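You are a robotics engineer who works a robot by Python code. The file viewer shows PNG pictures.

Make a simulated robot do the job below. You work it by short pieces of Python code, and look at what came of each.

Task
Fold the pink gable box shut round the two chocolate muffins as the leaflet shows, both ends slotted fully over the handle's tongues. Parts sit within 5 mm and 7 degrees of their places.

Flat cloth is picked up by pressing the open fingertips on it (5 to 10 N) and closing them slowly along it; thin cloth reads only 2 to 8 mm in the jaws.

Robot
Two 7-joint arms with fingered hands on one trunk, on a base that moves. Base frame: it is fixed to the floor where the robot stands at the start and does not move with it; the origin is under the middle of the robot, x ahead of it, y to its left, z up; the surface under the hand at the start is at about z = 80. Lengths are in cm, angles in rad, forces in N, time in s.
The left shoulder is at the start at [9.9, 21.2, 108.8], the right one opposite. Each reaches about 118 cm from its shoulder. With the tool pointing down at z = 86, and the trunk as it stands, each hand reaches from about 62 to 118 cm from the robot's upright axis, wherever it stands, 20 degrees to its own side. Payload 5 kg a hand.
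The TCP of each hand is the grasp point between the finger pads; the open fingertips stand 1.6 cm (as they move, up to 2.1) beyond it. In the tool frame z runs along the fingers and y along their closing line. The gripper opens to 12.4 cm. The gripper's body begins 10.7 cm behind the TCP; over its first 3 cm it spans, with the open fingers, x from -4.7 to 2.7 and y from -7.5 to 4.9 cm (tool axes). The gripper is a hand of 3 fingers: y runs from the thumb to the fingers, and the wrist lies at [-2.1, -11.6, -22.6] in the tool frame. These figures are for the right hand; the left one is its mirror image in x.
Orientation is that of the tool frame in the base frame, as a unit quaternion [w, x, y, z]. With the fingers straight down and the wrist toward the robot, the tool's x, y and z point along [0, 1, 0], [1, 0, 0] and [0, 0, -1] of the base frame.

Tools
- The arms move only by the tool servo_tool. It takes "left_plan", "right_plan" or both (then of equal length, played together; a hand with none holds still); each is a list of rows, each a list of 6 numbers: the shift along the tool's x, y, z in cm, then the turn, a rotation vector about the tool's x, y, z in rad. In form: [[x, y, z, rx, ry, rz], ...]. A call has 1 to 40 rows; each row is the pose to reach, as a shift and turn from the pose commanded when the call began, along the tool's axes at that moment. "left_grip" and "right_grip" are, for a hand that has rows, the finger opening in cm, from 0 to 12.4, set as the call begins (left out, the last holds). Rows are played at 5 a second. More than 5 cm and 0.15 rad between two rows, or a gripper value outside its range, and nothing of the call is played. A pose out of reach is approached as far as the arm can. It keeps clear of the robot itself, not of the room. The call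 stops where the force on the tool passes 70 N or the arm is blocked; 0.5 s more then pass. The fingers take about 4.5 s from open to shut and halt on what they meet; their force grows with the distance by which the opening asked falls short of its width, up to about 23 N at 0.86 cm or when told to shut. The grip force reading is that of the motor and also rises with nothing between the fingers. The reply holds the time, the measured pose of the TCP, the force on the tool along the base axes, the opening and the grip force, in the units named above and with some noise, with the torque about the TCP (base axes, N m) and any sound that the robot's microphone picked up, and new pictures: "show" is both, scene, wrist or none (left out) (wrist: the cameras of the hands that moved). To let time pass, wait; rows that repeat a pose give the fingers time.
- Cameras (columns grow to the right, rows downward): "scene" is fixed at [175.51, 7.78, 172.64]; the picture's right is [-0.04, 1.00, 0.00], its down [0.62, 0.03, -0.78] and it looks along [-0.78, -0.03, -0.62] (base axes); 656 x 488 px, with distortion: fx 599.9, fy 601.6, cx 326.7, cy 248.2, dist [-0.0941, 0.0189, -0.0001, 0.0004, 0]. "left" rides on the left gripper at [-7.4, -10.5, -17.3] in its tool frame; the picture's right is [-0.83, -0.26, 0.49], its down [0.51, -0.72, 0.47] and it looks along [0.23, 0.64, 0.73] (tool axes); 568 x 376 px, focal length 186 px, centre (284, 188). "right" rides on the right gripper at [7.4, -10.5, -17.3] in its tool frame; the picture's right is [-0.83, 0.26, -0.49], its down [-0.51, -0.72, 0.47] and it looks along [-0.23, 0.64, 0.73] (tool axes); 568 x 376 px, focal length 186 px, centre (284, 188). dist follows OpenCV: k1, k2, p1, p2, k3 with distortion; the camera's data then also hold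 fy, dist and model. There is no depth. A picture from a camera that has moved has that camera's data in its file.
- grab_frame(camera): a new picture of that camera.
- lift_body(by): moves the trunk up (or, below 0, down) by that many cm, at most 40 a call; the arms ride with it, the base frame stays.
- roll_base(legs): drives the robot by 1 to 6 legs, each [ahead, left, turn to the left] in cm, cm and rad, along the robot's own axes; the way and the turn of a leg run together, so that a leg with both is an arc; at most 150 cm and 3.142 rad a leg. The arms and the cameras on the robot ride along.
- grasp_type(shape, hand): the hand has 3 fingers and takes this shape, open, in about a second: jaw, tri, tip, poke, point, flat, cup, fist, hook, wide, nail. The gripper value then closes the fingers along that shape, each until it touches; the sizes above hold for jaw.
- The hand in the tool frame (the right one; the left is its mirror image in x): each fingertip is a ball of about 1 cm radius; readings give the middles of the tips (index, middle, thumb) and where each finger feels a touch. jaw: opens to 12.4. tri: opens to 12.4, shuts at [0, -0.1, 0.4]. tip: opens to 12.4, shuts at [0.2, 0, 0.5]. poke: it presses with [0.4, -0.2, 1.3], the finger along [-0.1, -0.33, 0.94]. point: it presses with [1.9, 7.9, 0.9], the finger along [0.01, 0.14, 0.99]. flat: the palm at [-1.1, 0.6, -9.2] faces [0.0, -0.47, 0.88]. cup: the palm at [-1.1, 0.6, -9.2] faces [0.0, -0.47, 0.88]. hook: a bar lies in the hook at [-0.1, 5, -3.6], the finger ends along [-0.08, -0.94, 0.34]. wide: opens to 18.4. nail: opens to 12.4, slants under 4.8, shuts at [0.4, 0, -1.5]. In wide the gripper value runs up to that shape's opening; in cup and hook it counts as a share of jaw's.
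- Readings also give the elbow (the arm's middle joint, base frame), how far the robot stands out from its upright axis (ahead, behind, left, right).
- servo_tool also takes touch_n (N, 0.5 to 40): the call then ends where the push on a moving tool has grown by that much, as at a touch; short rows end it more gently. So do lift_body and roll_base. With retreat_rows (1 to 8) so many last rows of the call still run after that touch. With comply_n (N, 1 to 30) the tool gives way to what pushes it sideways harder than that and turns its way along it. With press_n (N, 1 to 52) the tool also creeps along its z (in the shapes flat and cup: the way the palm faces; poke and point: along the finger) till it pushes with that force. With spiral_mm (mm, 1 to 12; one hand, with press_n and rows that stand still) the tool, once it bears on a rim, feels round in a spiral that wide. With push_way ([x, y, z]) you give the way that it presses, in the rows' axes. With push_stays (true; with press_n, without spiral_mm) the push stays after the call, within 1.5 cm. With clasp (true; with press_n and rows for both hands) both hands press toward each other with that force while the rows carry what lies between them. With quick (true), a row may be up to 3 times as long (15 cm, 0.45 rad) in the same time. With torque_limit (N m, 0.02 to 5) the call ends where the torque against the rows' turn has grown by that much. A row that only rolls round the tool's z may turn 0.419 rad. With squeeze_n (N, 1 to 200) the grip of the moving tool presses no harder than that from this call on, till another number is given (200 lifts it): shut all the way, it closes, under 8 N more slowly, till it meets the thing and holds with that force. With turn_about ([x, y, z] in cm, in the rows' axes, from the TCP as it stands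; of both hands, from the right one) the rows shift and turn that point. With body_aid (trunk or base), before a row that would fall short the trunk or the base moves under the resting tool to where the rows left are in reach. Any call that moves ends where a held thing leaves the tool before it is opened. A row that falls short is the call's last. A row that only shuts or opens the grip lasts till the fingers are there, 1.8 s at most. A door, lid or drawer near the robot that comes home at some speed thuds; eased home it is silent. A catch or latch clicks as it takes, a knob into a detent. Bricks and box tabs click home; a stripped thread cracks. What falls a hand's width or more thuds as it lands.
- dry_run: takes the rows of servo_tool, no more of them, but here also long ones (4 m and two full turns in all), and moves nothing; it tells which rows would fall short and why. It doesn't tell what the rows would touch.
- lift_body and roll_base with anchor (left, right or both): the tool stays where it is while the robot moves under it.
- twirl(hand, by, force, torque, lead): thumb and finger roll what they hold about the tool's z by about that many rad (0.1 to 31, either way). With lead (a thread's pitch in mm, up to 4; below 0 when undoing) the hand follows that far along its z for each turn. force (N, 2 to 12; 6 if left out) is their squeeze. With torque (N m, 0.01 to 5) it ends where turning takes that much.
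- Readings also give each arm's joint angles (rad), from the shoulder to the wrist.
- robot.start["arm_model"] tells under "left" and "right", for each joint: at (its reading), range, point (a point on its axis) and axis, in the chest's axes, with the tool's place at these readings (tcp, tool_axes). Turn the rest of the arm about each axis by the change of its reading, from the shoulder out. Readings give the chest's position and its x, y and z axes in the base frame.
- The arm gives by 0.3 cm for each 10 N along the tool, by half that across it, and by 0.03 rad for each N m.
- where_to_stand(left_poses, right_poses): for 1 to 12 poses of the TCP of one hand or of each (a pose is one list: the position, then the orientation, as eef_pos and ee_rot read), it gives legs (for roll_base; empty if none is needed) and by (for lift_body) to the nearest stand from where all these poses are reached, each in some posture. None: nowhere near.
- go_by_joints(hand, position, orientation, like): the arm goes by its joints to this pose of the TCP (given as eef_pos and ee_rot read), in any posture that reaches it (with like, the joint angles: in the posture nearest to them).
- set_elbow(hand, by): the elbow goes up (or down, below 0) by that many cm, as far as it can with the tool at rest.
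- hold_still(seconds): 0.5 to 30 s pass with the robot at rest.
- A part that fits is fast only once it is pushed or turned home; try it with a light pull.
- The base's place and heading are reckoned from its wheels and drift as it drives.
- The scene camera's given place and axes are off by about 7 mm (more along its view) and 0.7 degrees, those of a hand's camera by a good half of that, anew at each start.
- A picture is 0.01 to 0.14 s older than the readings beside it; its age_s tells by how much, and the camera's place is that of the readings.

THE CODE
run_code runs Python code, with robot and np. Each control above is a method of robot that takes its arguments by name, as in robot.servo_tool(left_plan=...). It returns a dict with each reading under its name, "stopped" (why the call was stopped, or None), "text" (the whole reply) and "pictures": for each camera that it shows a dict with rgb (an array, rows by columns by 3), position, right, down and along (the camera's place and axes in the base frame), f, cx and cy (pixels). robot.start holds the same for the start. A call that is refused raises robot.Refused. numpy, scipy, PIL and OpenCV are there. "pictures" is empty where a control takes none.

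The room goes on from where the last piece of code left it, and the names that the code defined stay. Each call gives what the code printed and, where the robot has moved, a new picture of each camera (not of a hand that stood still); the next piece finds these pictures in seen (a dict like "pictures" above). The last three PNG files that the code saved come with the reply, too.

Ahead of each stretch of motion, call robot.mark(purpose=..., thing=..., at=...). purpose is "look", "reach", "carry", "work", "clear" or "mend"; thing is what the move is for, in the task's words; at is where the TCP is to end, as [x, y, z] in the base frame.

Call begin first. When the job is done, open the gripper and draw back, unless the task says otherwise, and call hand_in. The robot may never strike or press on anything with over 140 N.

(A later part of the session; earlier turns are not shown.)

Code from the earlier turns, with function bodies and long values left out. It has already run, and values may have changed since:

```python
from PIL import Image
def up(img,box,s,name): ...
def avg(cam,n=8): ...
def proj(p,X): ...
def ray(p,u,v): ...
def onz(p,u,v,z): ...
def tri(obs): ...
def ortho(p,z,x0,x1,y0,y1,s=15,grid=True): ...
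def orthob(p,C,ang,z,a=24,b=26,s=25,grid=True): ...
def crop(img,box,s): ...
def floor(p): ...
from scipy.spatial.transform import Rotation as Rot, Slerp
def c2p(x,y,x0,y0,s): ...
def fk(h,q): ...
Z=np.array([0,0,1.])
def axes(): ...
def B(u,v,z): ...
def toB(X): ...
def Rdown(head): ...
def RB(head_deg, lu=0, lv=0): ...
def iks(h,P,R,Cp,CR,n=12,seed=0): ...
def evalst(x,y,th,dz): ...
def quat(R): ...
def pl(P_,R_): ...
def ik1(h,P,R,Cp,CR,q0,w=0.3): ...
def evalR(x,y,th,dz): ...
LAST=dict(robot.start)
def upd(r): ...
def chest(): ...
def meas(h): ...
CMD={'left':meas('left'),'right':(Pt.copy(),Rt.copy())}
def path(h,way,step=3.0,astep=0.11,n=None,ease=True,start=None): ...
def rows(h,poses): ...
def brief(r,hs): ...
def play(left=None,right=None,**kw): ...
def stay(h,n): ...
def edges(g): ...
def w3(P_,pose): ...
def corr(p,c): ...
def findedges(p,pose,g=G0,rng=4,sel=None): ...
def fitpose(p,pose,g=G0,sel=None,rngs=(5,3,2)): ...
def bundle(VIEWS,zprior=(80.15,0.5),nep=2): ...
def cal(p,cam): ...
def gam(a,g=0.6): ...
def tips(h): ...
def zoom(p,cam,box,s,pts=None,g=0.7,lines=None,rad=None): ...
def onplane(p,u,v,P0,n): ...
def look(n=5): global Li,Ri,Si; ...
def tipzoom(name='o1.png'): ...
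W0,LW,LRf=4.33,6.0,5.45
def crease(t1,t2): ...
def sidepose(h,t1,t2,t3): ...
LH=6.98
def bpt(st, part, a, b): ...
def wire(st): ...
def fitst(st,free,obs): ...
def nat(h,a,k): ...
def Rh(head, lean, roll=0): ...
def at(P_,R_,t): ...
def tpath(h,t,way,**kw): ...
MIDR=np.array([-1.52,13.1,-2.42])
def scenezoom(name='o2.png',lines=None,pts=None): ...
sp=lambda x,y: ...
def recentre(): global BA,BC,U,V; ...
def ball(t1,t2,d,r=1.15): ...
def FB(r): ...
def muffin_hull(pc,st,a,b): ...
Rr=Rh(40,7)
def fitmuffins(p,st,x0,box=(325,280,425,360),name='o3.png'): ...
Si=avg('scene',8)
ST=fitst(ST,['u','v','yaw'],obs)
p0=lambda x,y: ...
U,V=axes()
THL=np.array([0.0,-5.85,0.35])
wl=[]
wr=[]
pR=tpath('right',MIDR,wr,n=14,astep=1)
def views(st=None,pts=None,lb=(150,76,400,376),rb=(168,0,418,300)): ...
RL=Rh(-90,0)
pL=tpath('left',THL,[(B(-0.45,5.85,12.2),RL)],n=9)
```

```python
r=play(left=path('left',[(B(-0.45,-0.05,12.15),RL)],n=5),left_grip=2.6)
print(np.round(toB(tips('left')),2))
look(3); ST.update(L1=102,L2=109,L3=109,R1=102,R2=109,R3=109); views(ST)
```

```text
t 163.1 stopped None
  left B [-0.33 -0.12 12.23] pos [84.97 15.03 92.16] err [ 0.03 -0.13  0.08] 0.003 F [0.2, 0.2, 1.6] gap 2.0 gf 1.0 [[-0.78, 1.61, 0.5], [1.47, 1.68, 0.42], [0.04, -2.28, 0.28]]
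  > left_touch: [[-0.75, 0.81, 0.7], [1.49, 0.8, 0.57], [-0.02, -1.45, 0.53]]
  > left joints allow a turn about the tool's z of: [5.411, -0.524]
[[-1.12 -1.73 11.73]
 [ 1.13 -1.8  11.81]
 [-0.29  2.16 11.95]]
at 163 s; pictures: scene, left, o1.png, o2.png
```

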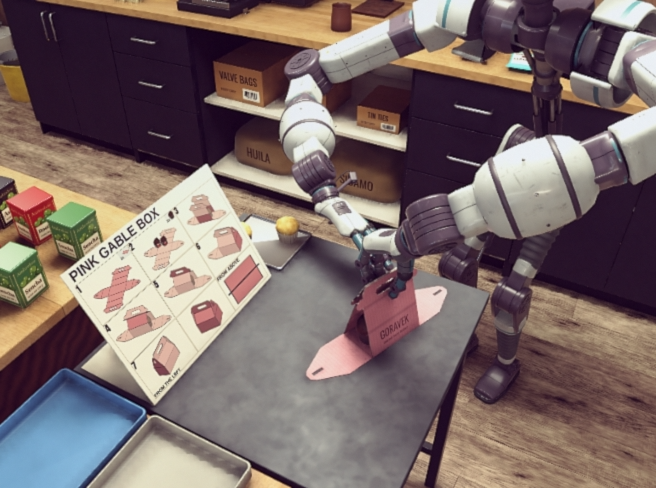

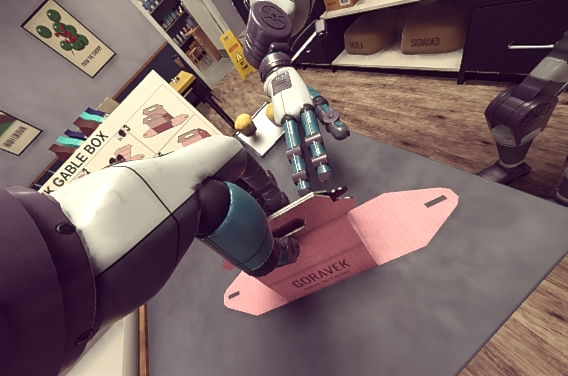

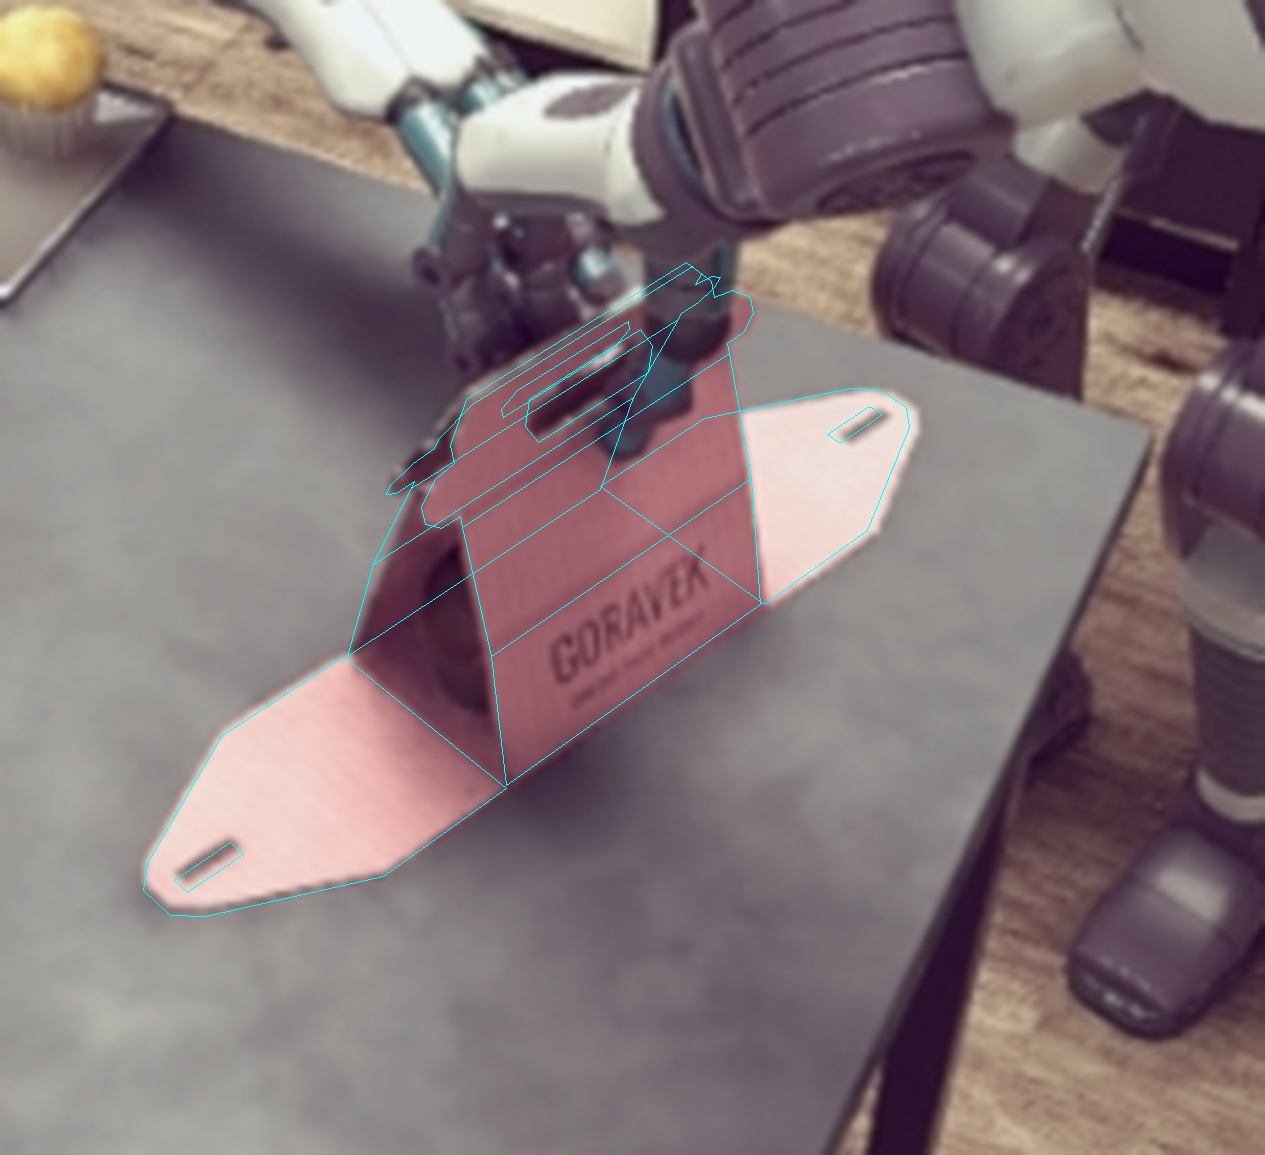

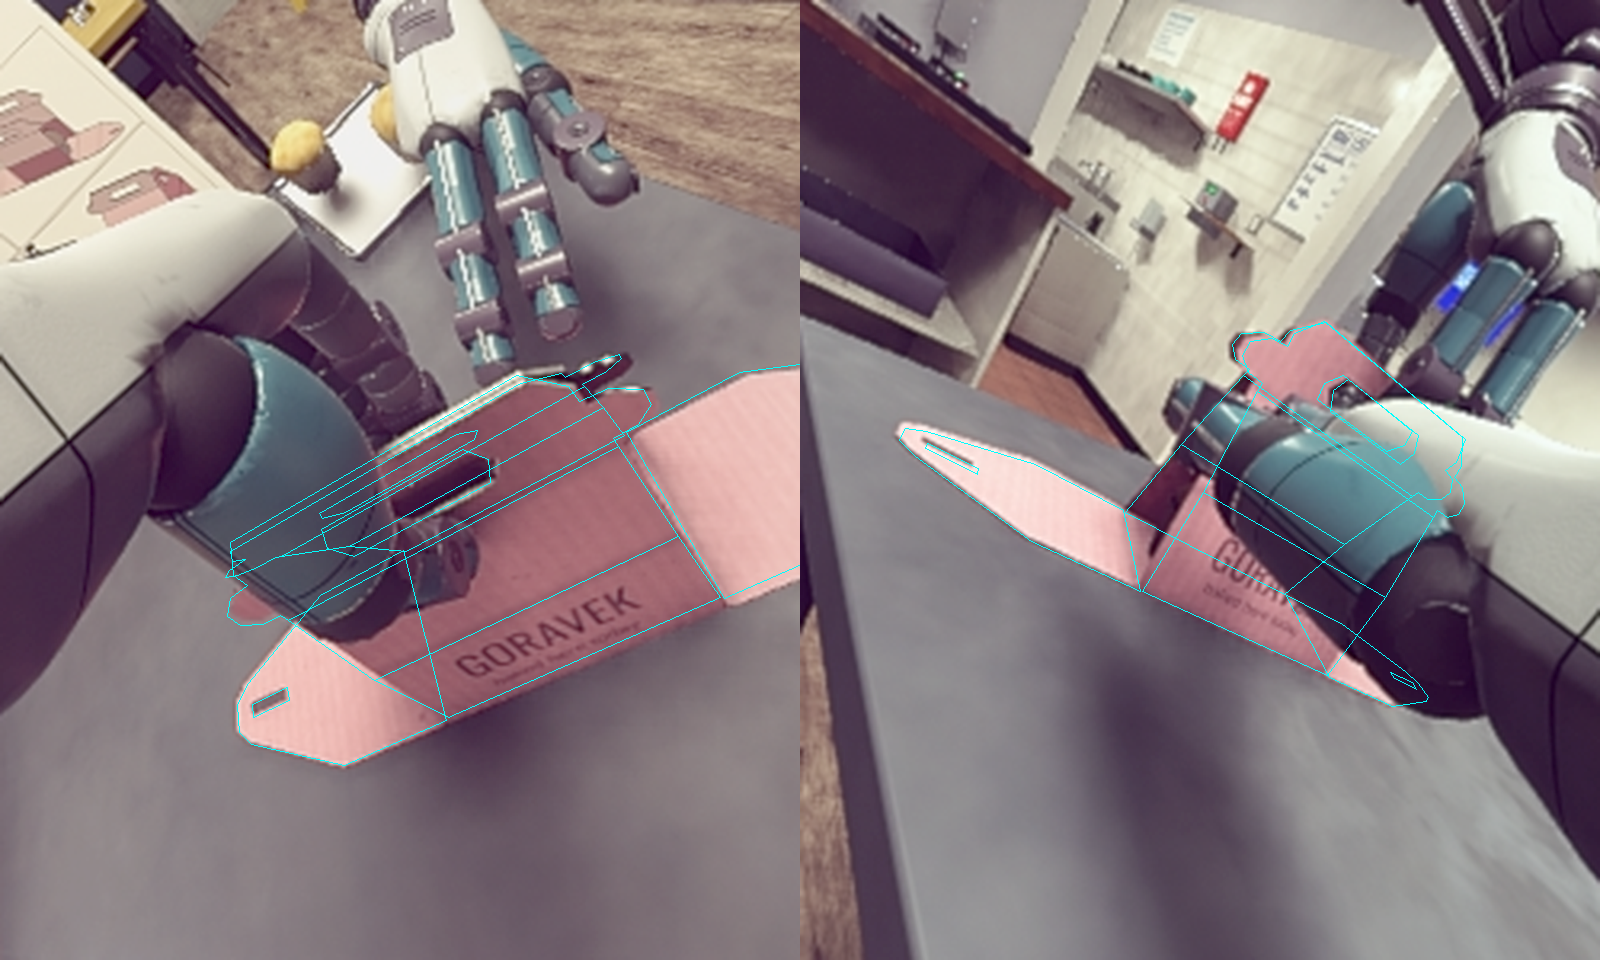

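```python
robot.mark(purpose='work',thing='roof and handle of the pink gable box',at=B(-0.45,0,10.9).tolist())
pL=[(B(-0.45,0.0,z),RL) for z in (12.0,11.85,11.72,11.62,11.55,11.55,11.55)]
r=play(left=pL,left_grip=0,squeeze_n=15); FB(r)
print(np.round(toB(tips('left')),2))
look(3); ST.update(L1=100,L2=126,L3=90,R1=100,R2=126,R3=90); views(ST)
Image.fromarray(zoom(Si,'scene',(300,255,450,390),9,g=0.6)).save('o3.png')
```

```text
t 164.9 stopped None
  left B [-0.33 -0.06 11.72] pos [85.02 15.07 91.65] err [ 0.04 -0.13  0.17] 0.003 F [-1.1, 1.0, 1.7] gap 0.64 gf 15.4 [[-0.76, 0.58, 0.26], [1.48, 0.88, 0.33], [0.03, -1.26, 0.18]]
  > left_touch: [[-0.81, -0.11, 0.15], [1.61, 0.02, 0.32], [-0.02, -0.39, 0.3]]
  > left joints allow a turn about the tool's z of: [5.411, -0.524]
left F box [-0.57  0.34  1.07]
right F box [-0.18 -0.    0.19]
[[-1.09 -0.63 11.46]
 [ 1.15 -0.94 11.39]
 [-0.29  1.2  11.54]]
at 165 s; pictures: scene, left, o1.png, o2.png, o3.png
```

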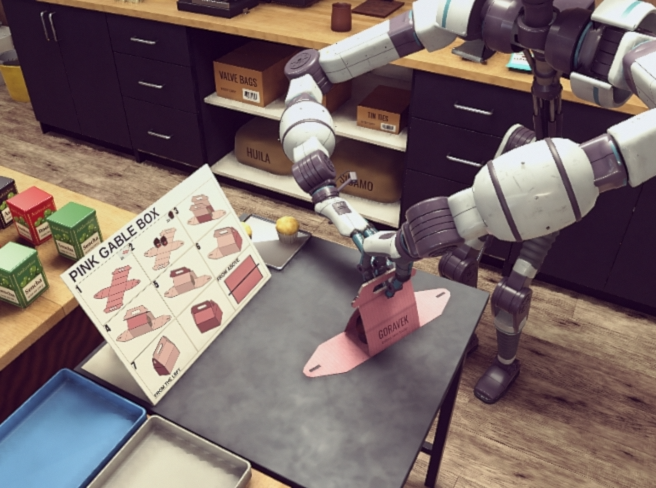

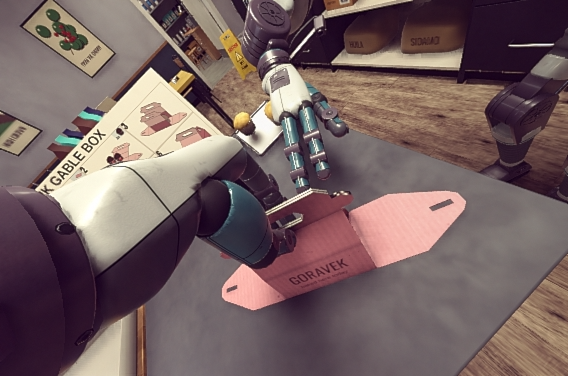

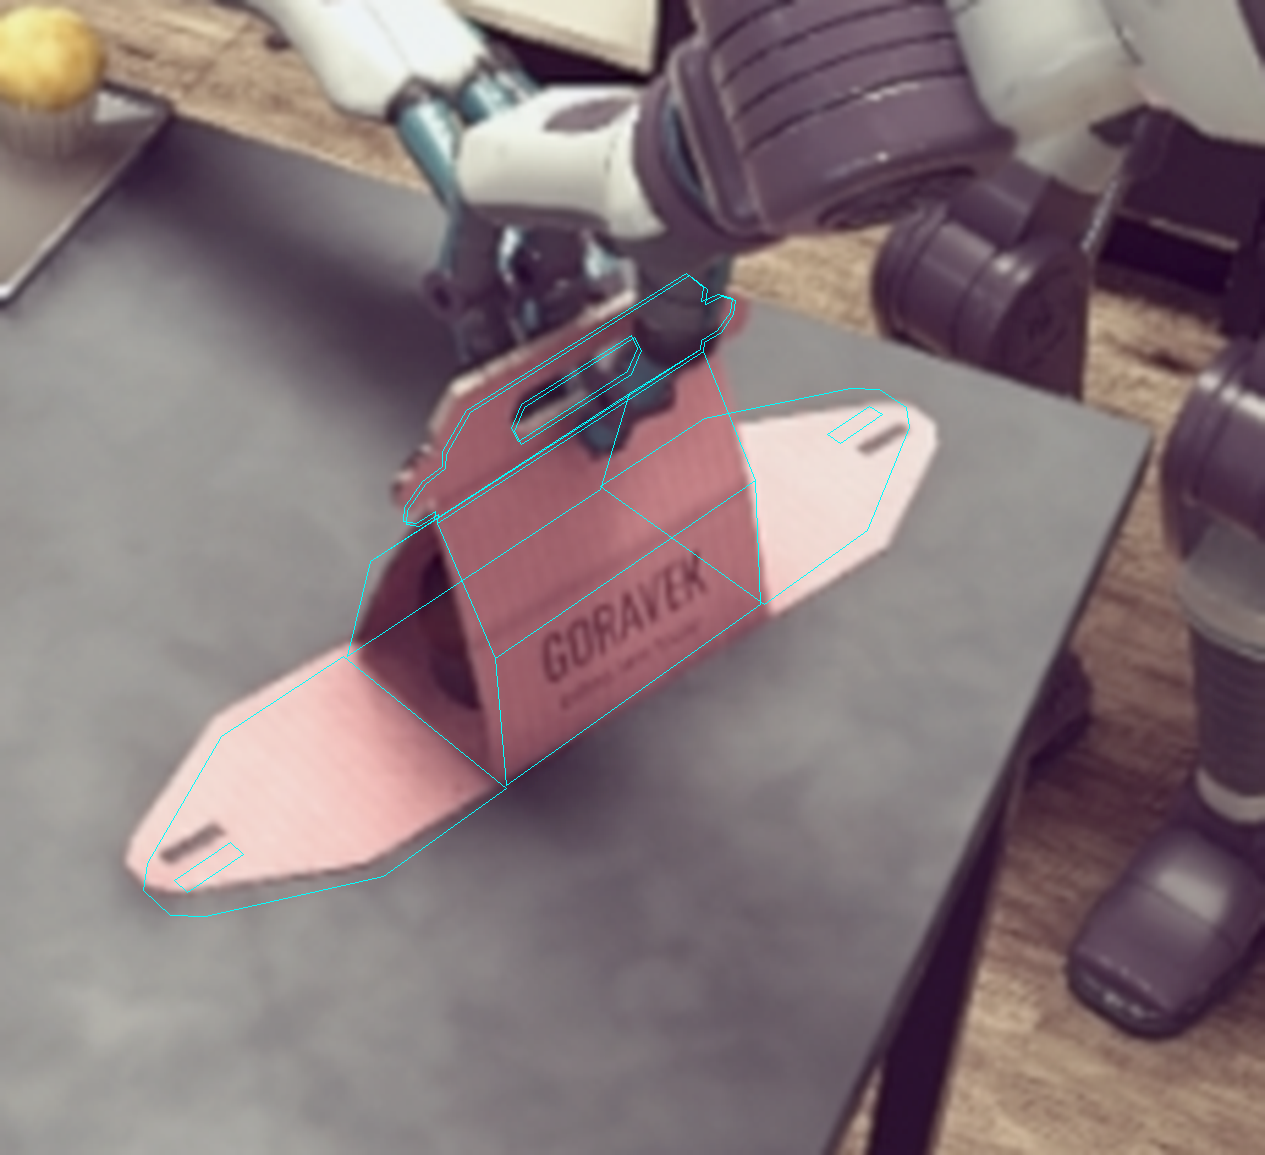

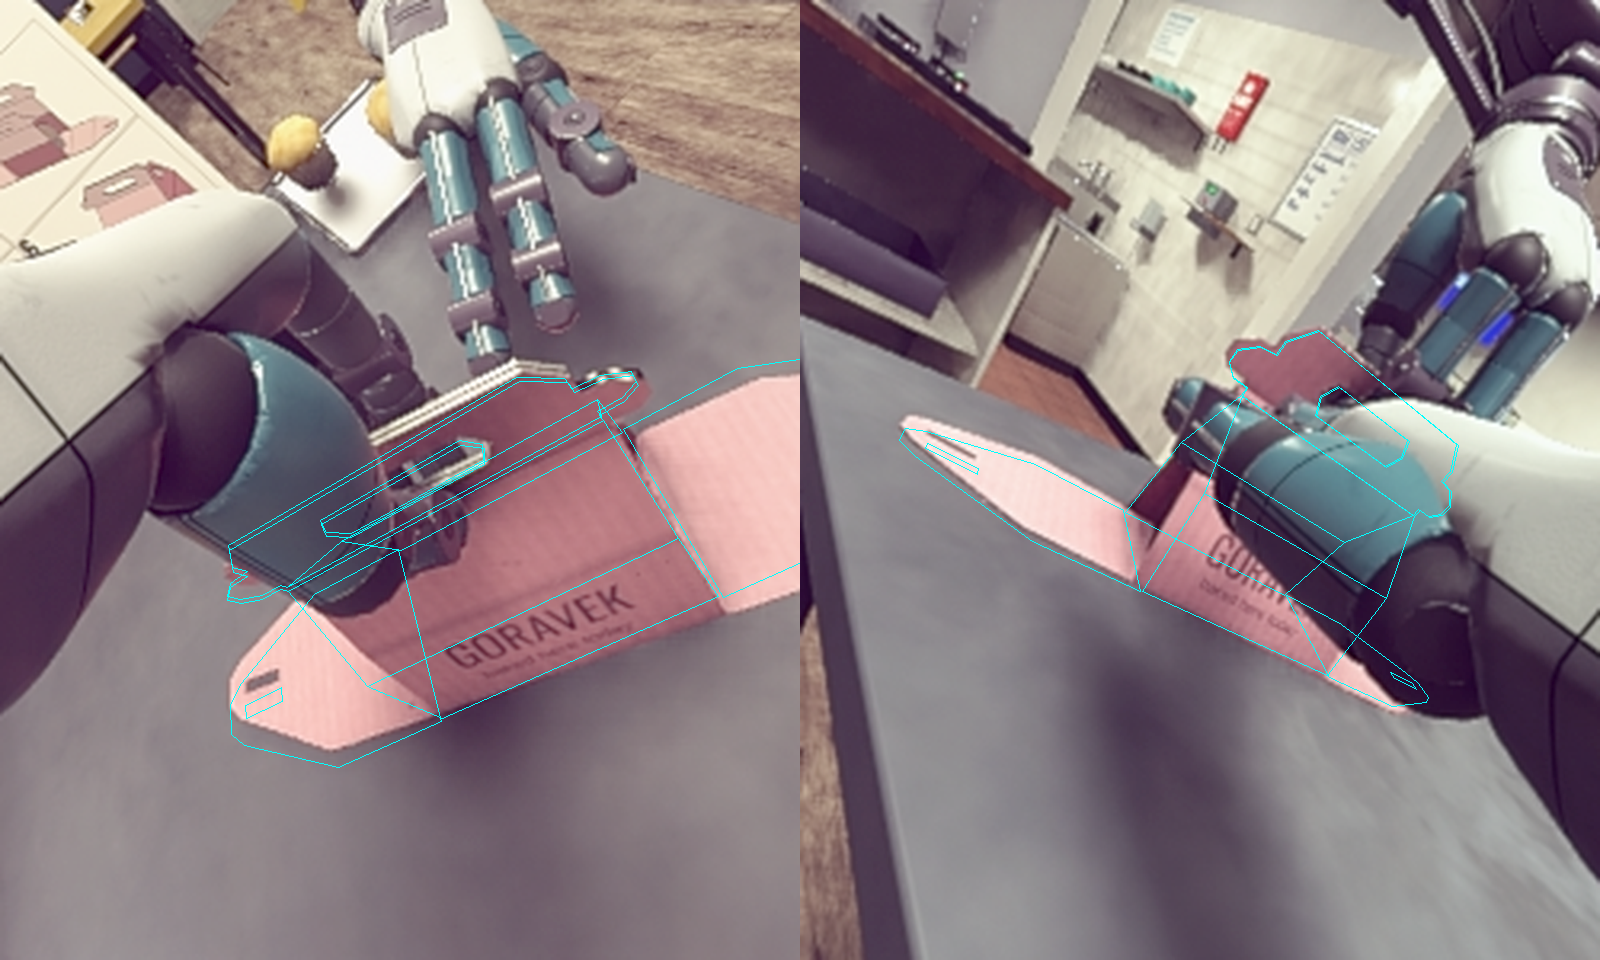

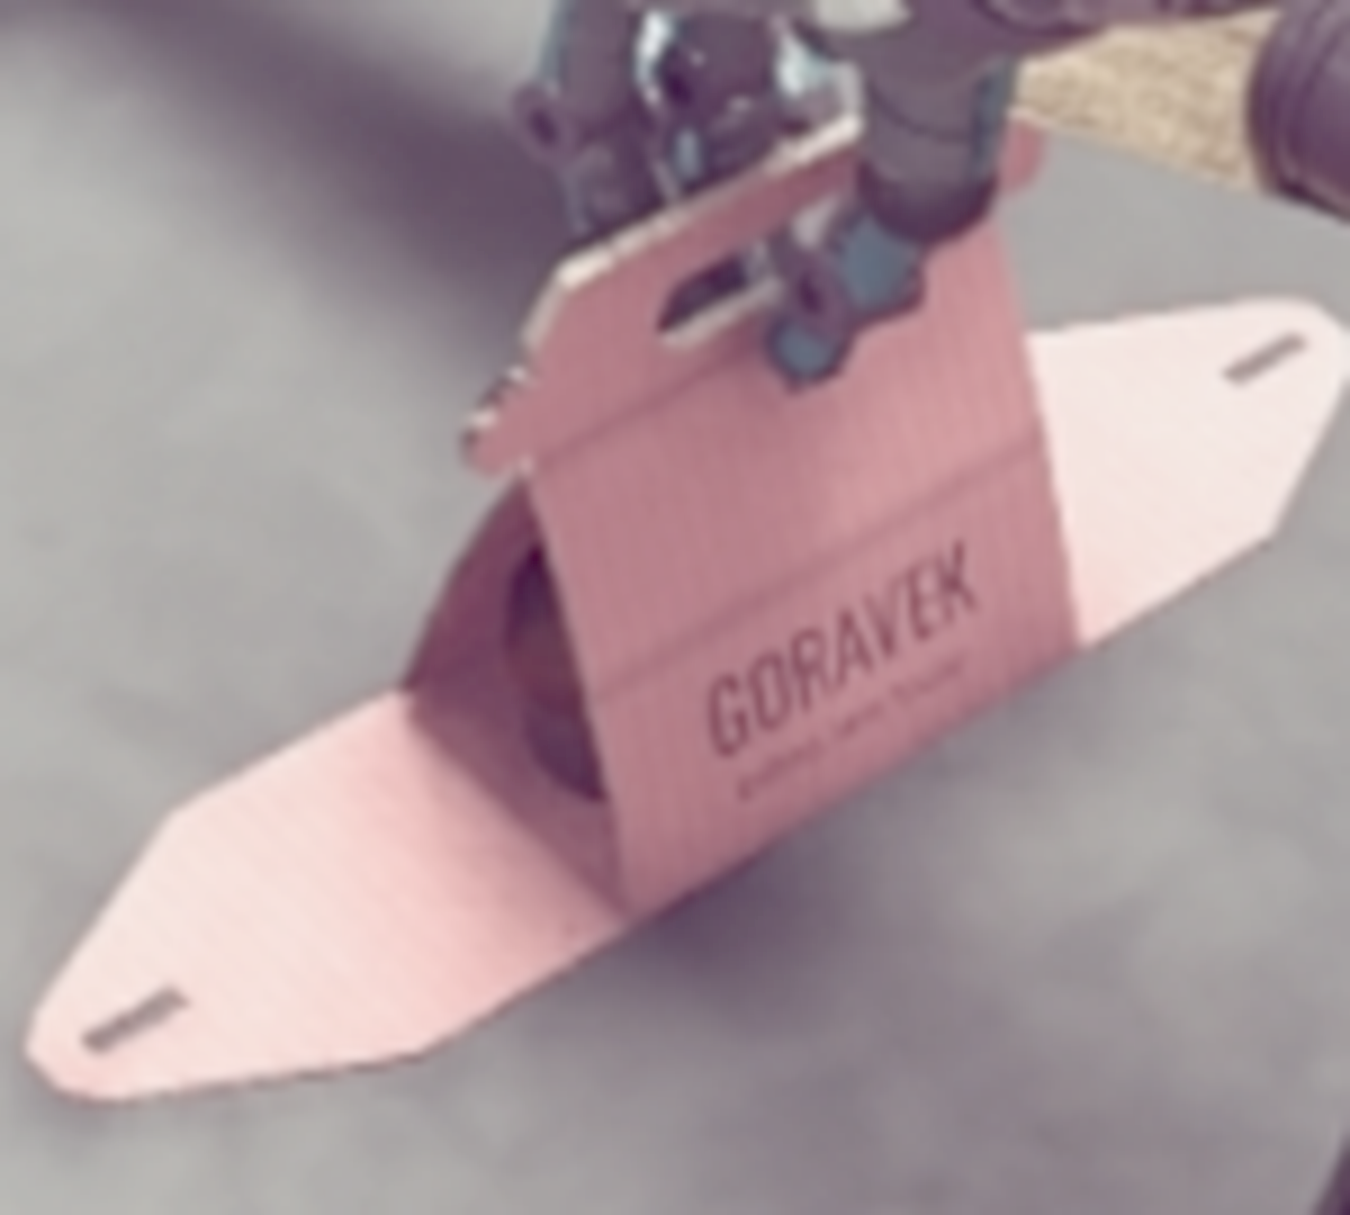

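```python
def cams(): return cal(Si,'scene'),cal(Li,'left'),cal(Ri,'right')
Sc,Lc,Rc=cams()
s9=lambda x,y:c2p(x,y,300,255,9); lp=lambda x,y:c2p(x,y,150,76,3.2); rp=lambda x,y:c2p(x-800,y,168,0,3.2)
obs=[(Sc,('base',LH,4.43),s9(628,918)),(Sc,('base',LH,-4.43),s9(403,690)),(Sc,('base',-LH,4.43),s9(1085,650)),(Sc,('EF',0,10.6),s9(135,1020)),(Sc,('EN',0,10.6),s9(1265,360)),
(Sc,('L1',LH,LW),s9(595,700)),(Sc,('L1',-LH,LW),s9(1046,428)),(Sc,('L3',LH,0),s9(527,472)),(Sc,('R1',LH,LW),s9(452,570)),(Sc,('L3',5.65,4.5),s9(568,278)),(Sc,('R3',5.65,4.5),s9(562,272)),(Sc,('R3',LH,0),s9(521,470)),
(Lc,('base',-LH,4.43),lp(725,612)),(Lc,('base',LH,4.43),lp(440,712)),(Lc,('EF',0,10.6),lp(262,681)),(Lc,('EN',0,10.6),(441,205.5)),(Lc,('L3',-5.65,4.5),lp(517,368)),(Lc,('R3',-5.65,4.5),lp(516,360)),(Lc,('L1',-LH,LW),lp(668,530)),(Lc,('base',-LH,-4.43),lp(637,433)),
(Rc,('base',-LH,-4.43),rp(1138,582)),(Rc,('base',-LH,4.43),rp(1130,502)),(Rc,('EN',0,10.6),rp(953,446))]
ST=fitst(ST,['u','v','yaw','L1','L2','L3','R1','R2','R3'],obs)
print(toB(bpt(ST,'L3',0,0)),toB(bpt(ST,'R3',0,0)))
views(ST)
```

```text
{'u': -0.18, 'v': 0.14, 'z': 0.0, 'yaw': -4.12, 'roll': 0.0, 'pitch': 0.0, 'L1': 110.19, 'L2': 114.45, 'L3': 99.01, 'R1': 108.65, 'R2': 114.46, 'R3': 79.9, 'EF': 0.0, 'EN': 0.0} res [ 1.   0.3 -1.3  0.3 -0.3 -0.1  0.2  0.3 -0.1  0.1 -1.  -1.  -0.5 -0.2
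  0.2 -0.   0.1 -0.1 -0.5 -0.1 -0.6 -0.2  0.4 -0.4 -0.1  0.9 -0.4  0.1
  0.9 -0.4 -1.6  0.2  0.7  0.   0.1  0.3  1.8  0.1 -0.5  0.9 -1.4 -0.2
 -1.2  1.8  0.2  0.2]
[-0.18154939  0.14392514 10.74255734] [-0.1929339  -0.01410758 10.79594744]
at 165 s; pictures: o1.png, o2.png
```

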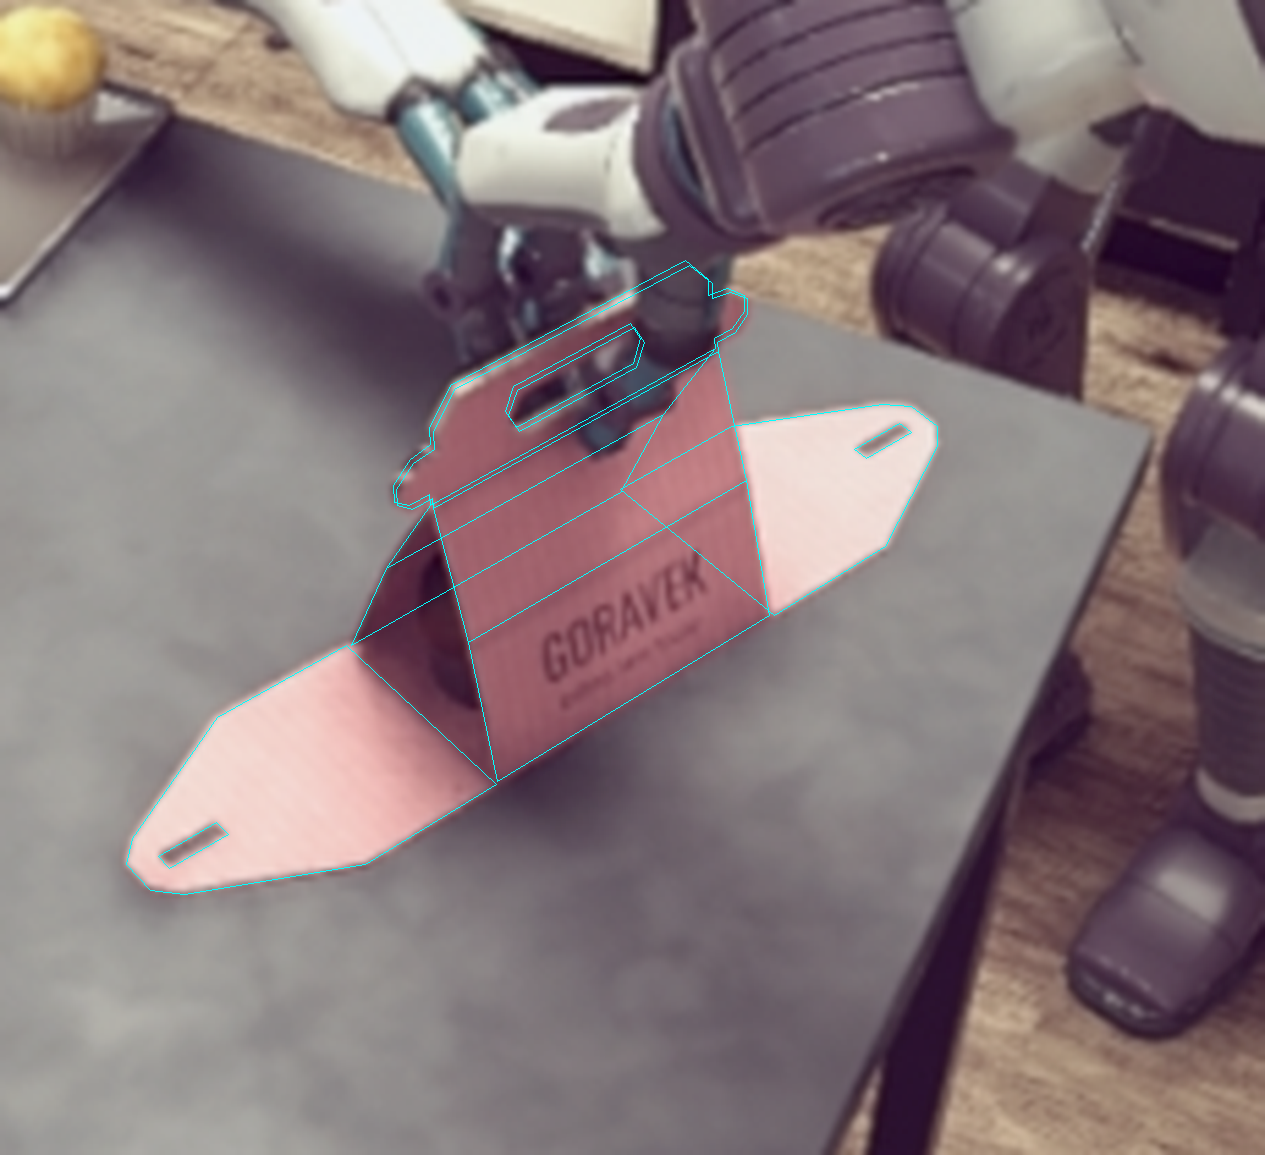

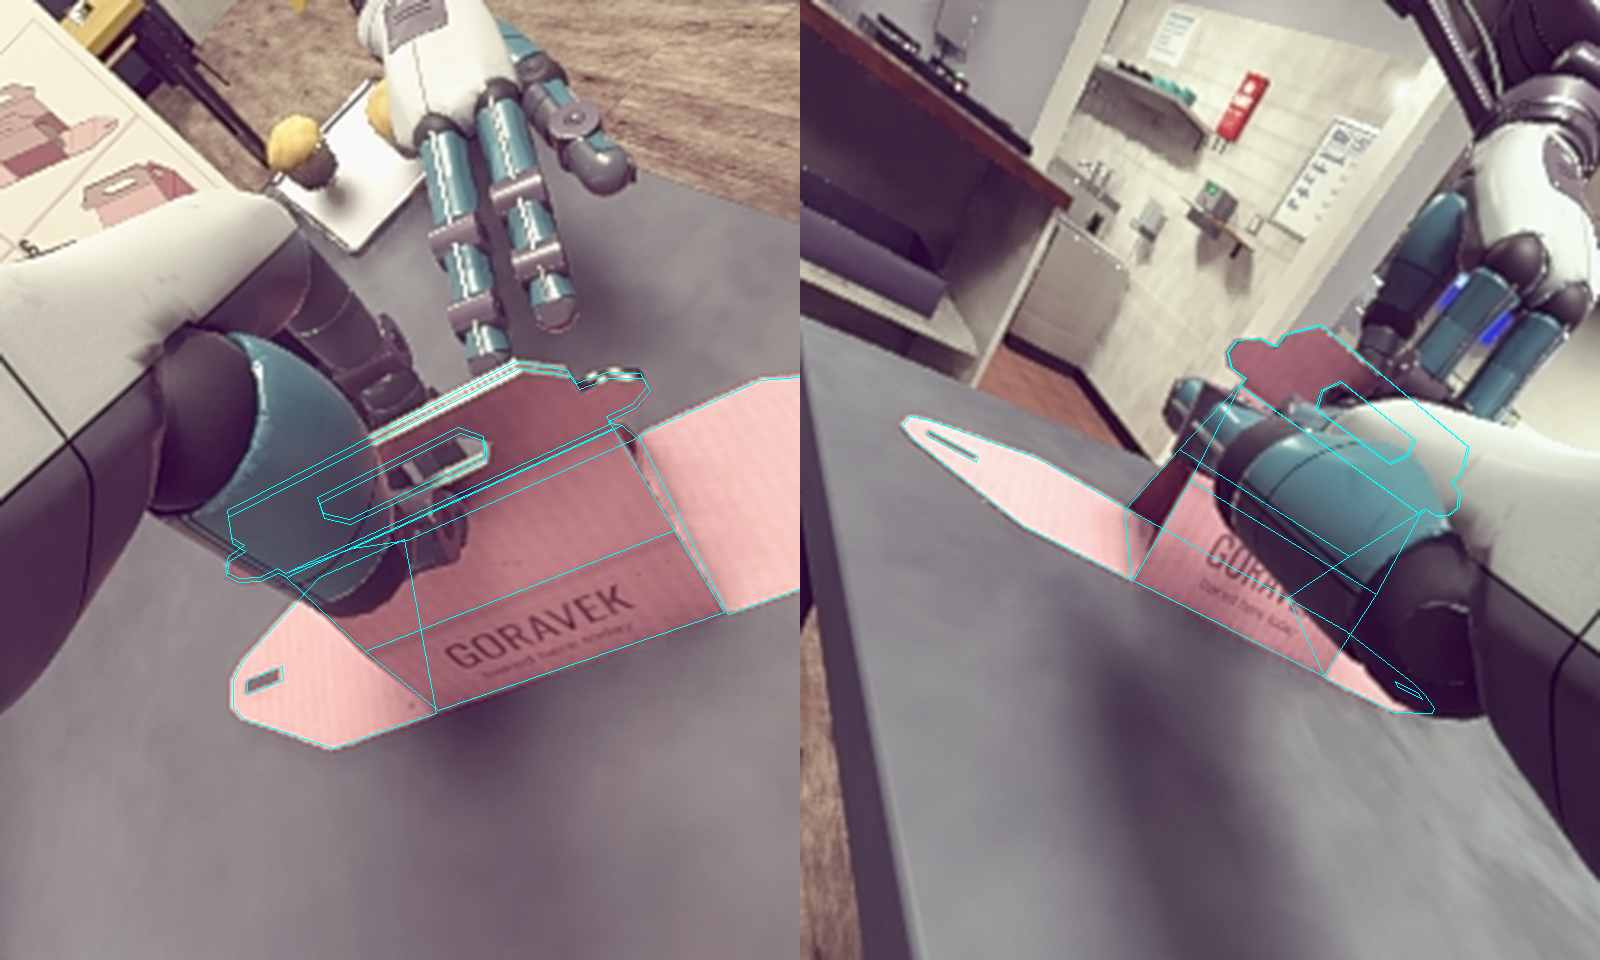

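```python
recentre()
def rotB(pose,axis,deg,about):
    Rr=Rot.from_rotvec(axis*np.radians(deg)).as_matrix(); return about+Rr@(pose[0]-about),Rr@pose[1]
p,R=rotB(CMD['left'],U,-4,B(0,0,10.7))
r=play(left=path('left',[(p+0.07*V-0.6*Z,R)],n=6)+[(p+0.07*V-0.6*Z,R)]*2,touch_n=24,squeeze_n=20); FB(r)
look(3); ST.update(L1=100,L2=125,L3=95,R1=100,R2=125,R3=85); views(ST)
```

```text
box [85.26 15.1  79.93] -0.877
t 166.7 stopped None
  left B [-0.11 -0.2  11.57] pos [85.04 15.06 91.5 ] err [-0.04 -0.22  0.61] 0.005 F [-1.3, 0.5, 12.8] gap 0.47 gf 19.9 [[-0.77, 0.66, 0.43], [1.57, 0.83, 0.4], [0.03, -1.26, 0.18]]
  > left_touch: [[-0.86, -0.13, 0.32], [1.58, 0.16, 0.43], [0.0, -0.42, 0.4]]
  > left joints allow a turn about the tool's z of: [5.236, -0.524]
left F box [-1.22 -0.82 13.01]
right F box [ 0.39 -0.16 -0.33]
at 167 s; pictures: scene, left, o1.png, o2.png
```

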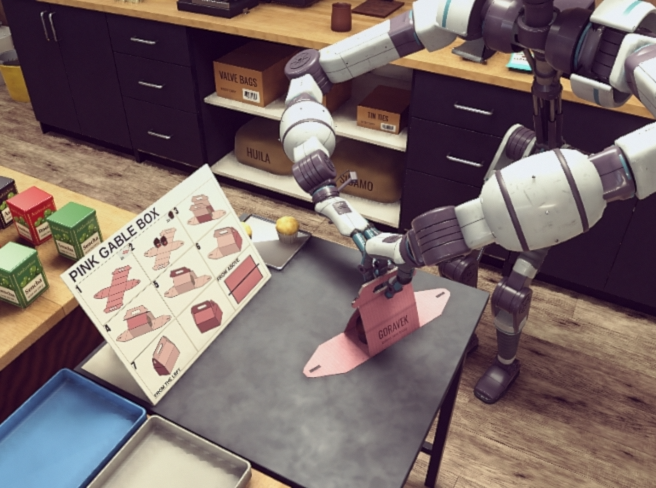

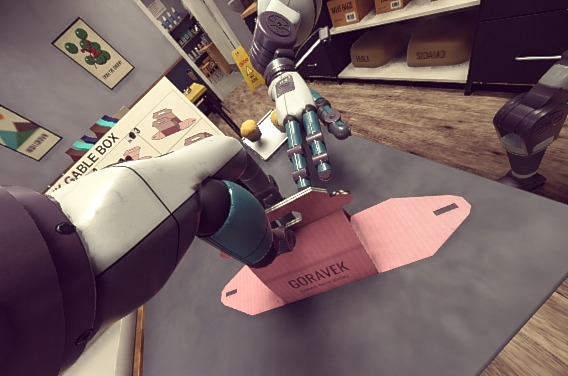

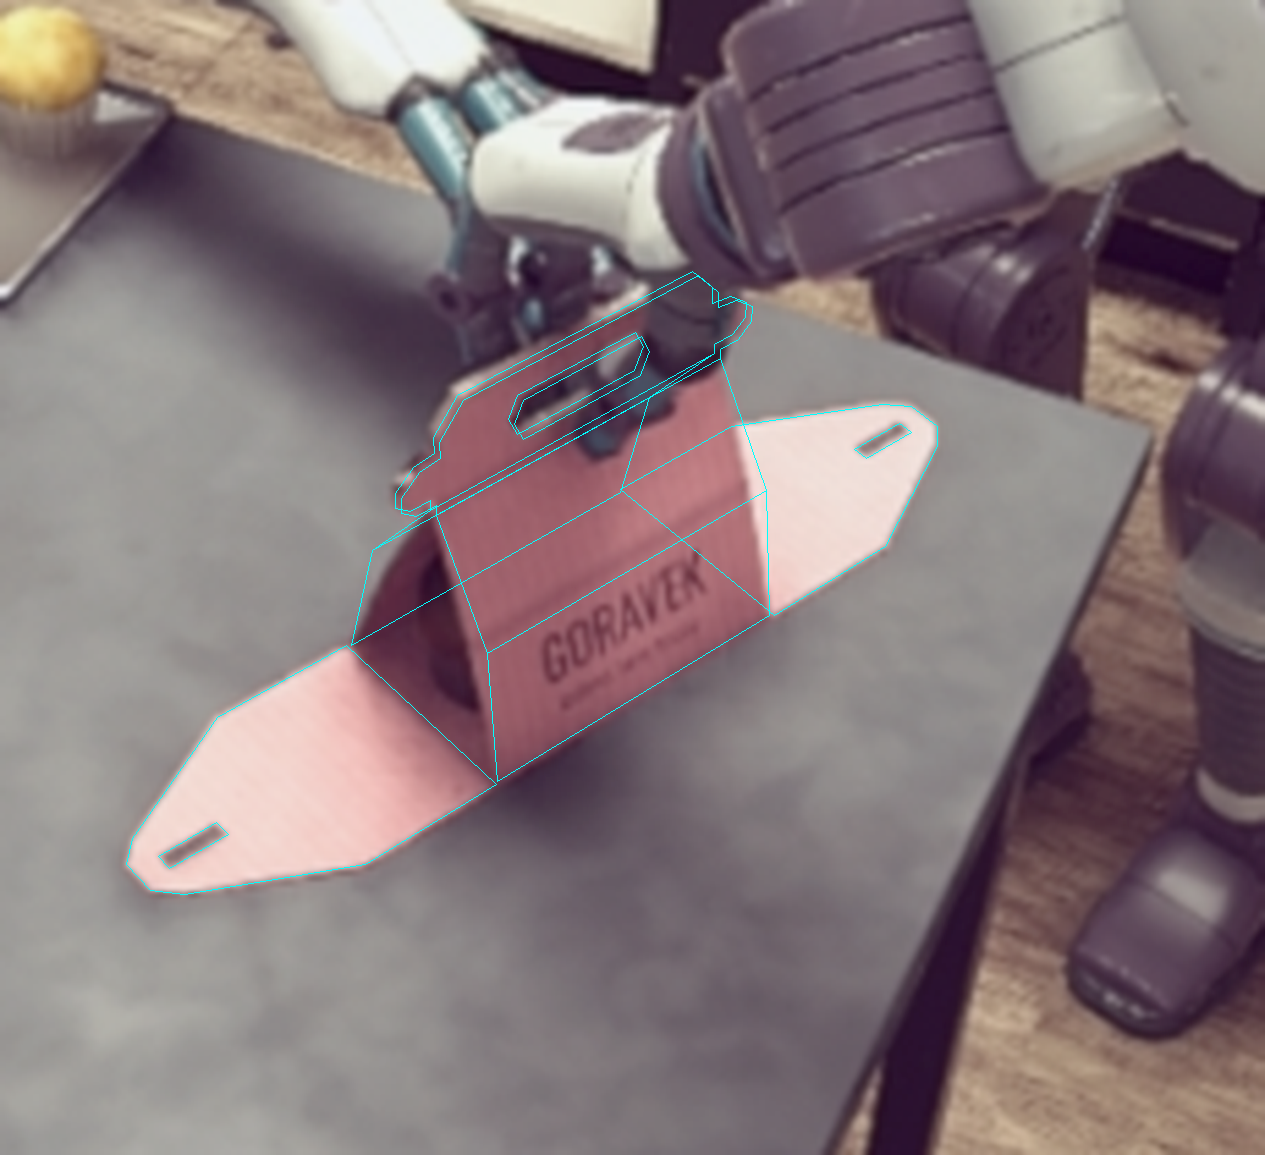

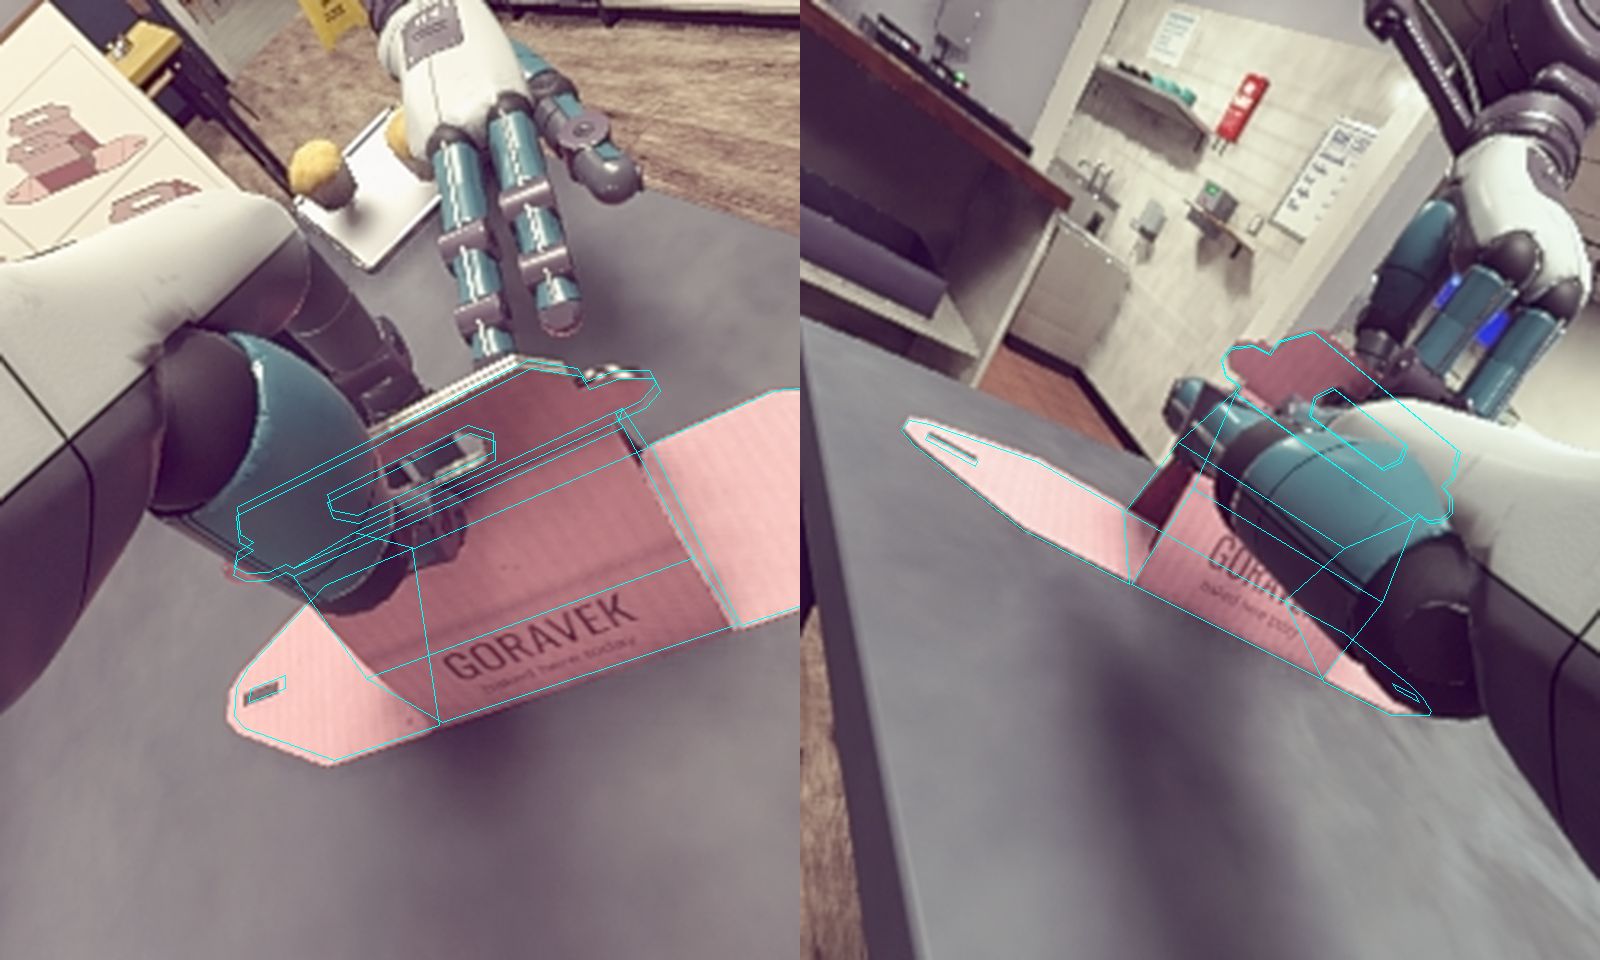

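```python
p,R=CMD['left']
r=play(left=path('left',[(p-0.45*Z,R)],n=6)+[(p-0.45*Z,R)]*2,touch_n=13); FB(r)
look(3); views(ST)
```

```text
t 168.5 stopped None
  left B [-0.17 -0.16 11.55] pos [85.03 15.13 91.48] err [-0.05 -0.15  1.04] 0.007 F [-0.2, 1.7, 20.1] gap 0.37 gf 20.5 [[-1.06, 0.57, 0.45], [1.51, 0.82, 0.4], [0.03, -1.26, 0.18]]
  > left_touch: [[-0.93, -0.12, 0.36], [1.67, 0.14, 0.67], [0.01, -0.45, 0.43]]
  > left joints allow a turn about the tool's z of: [5.236, -0.524]
left F box [-1.81  0.25 20.05]
right F box [-0.19  0.2  -0.36]
at 169 s; pictures: scene, o1.png, o2.png
```

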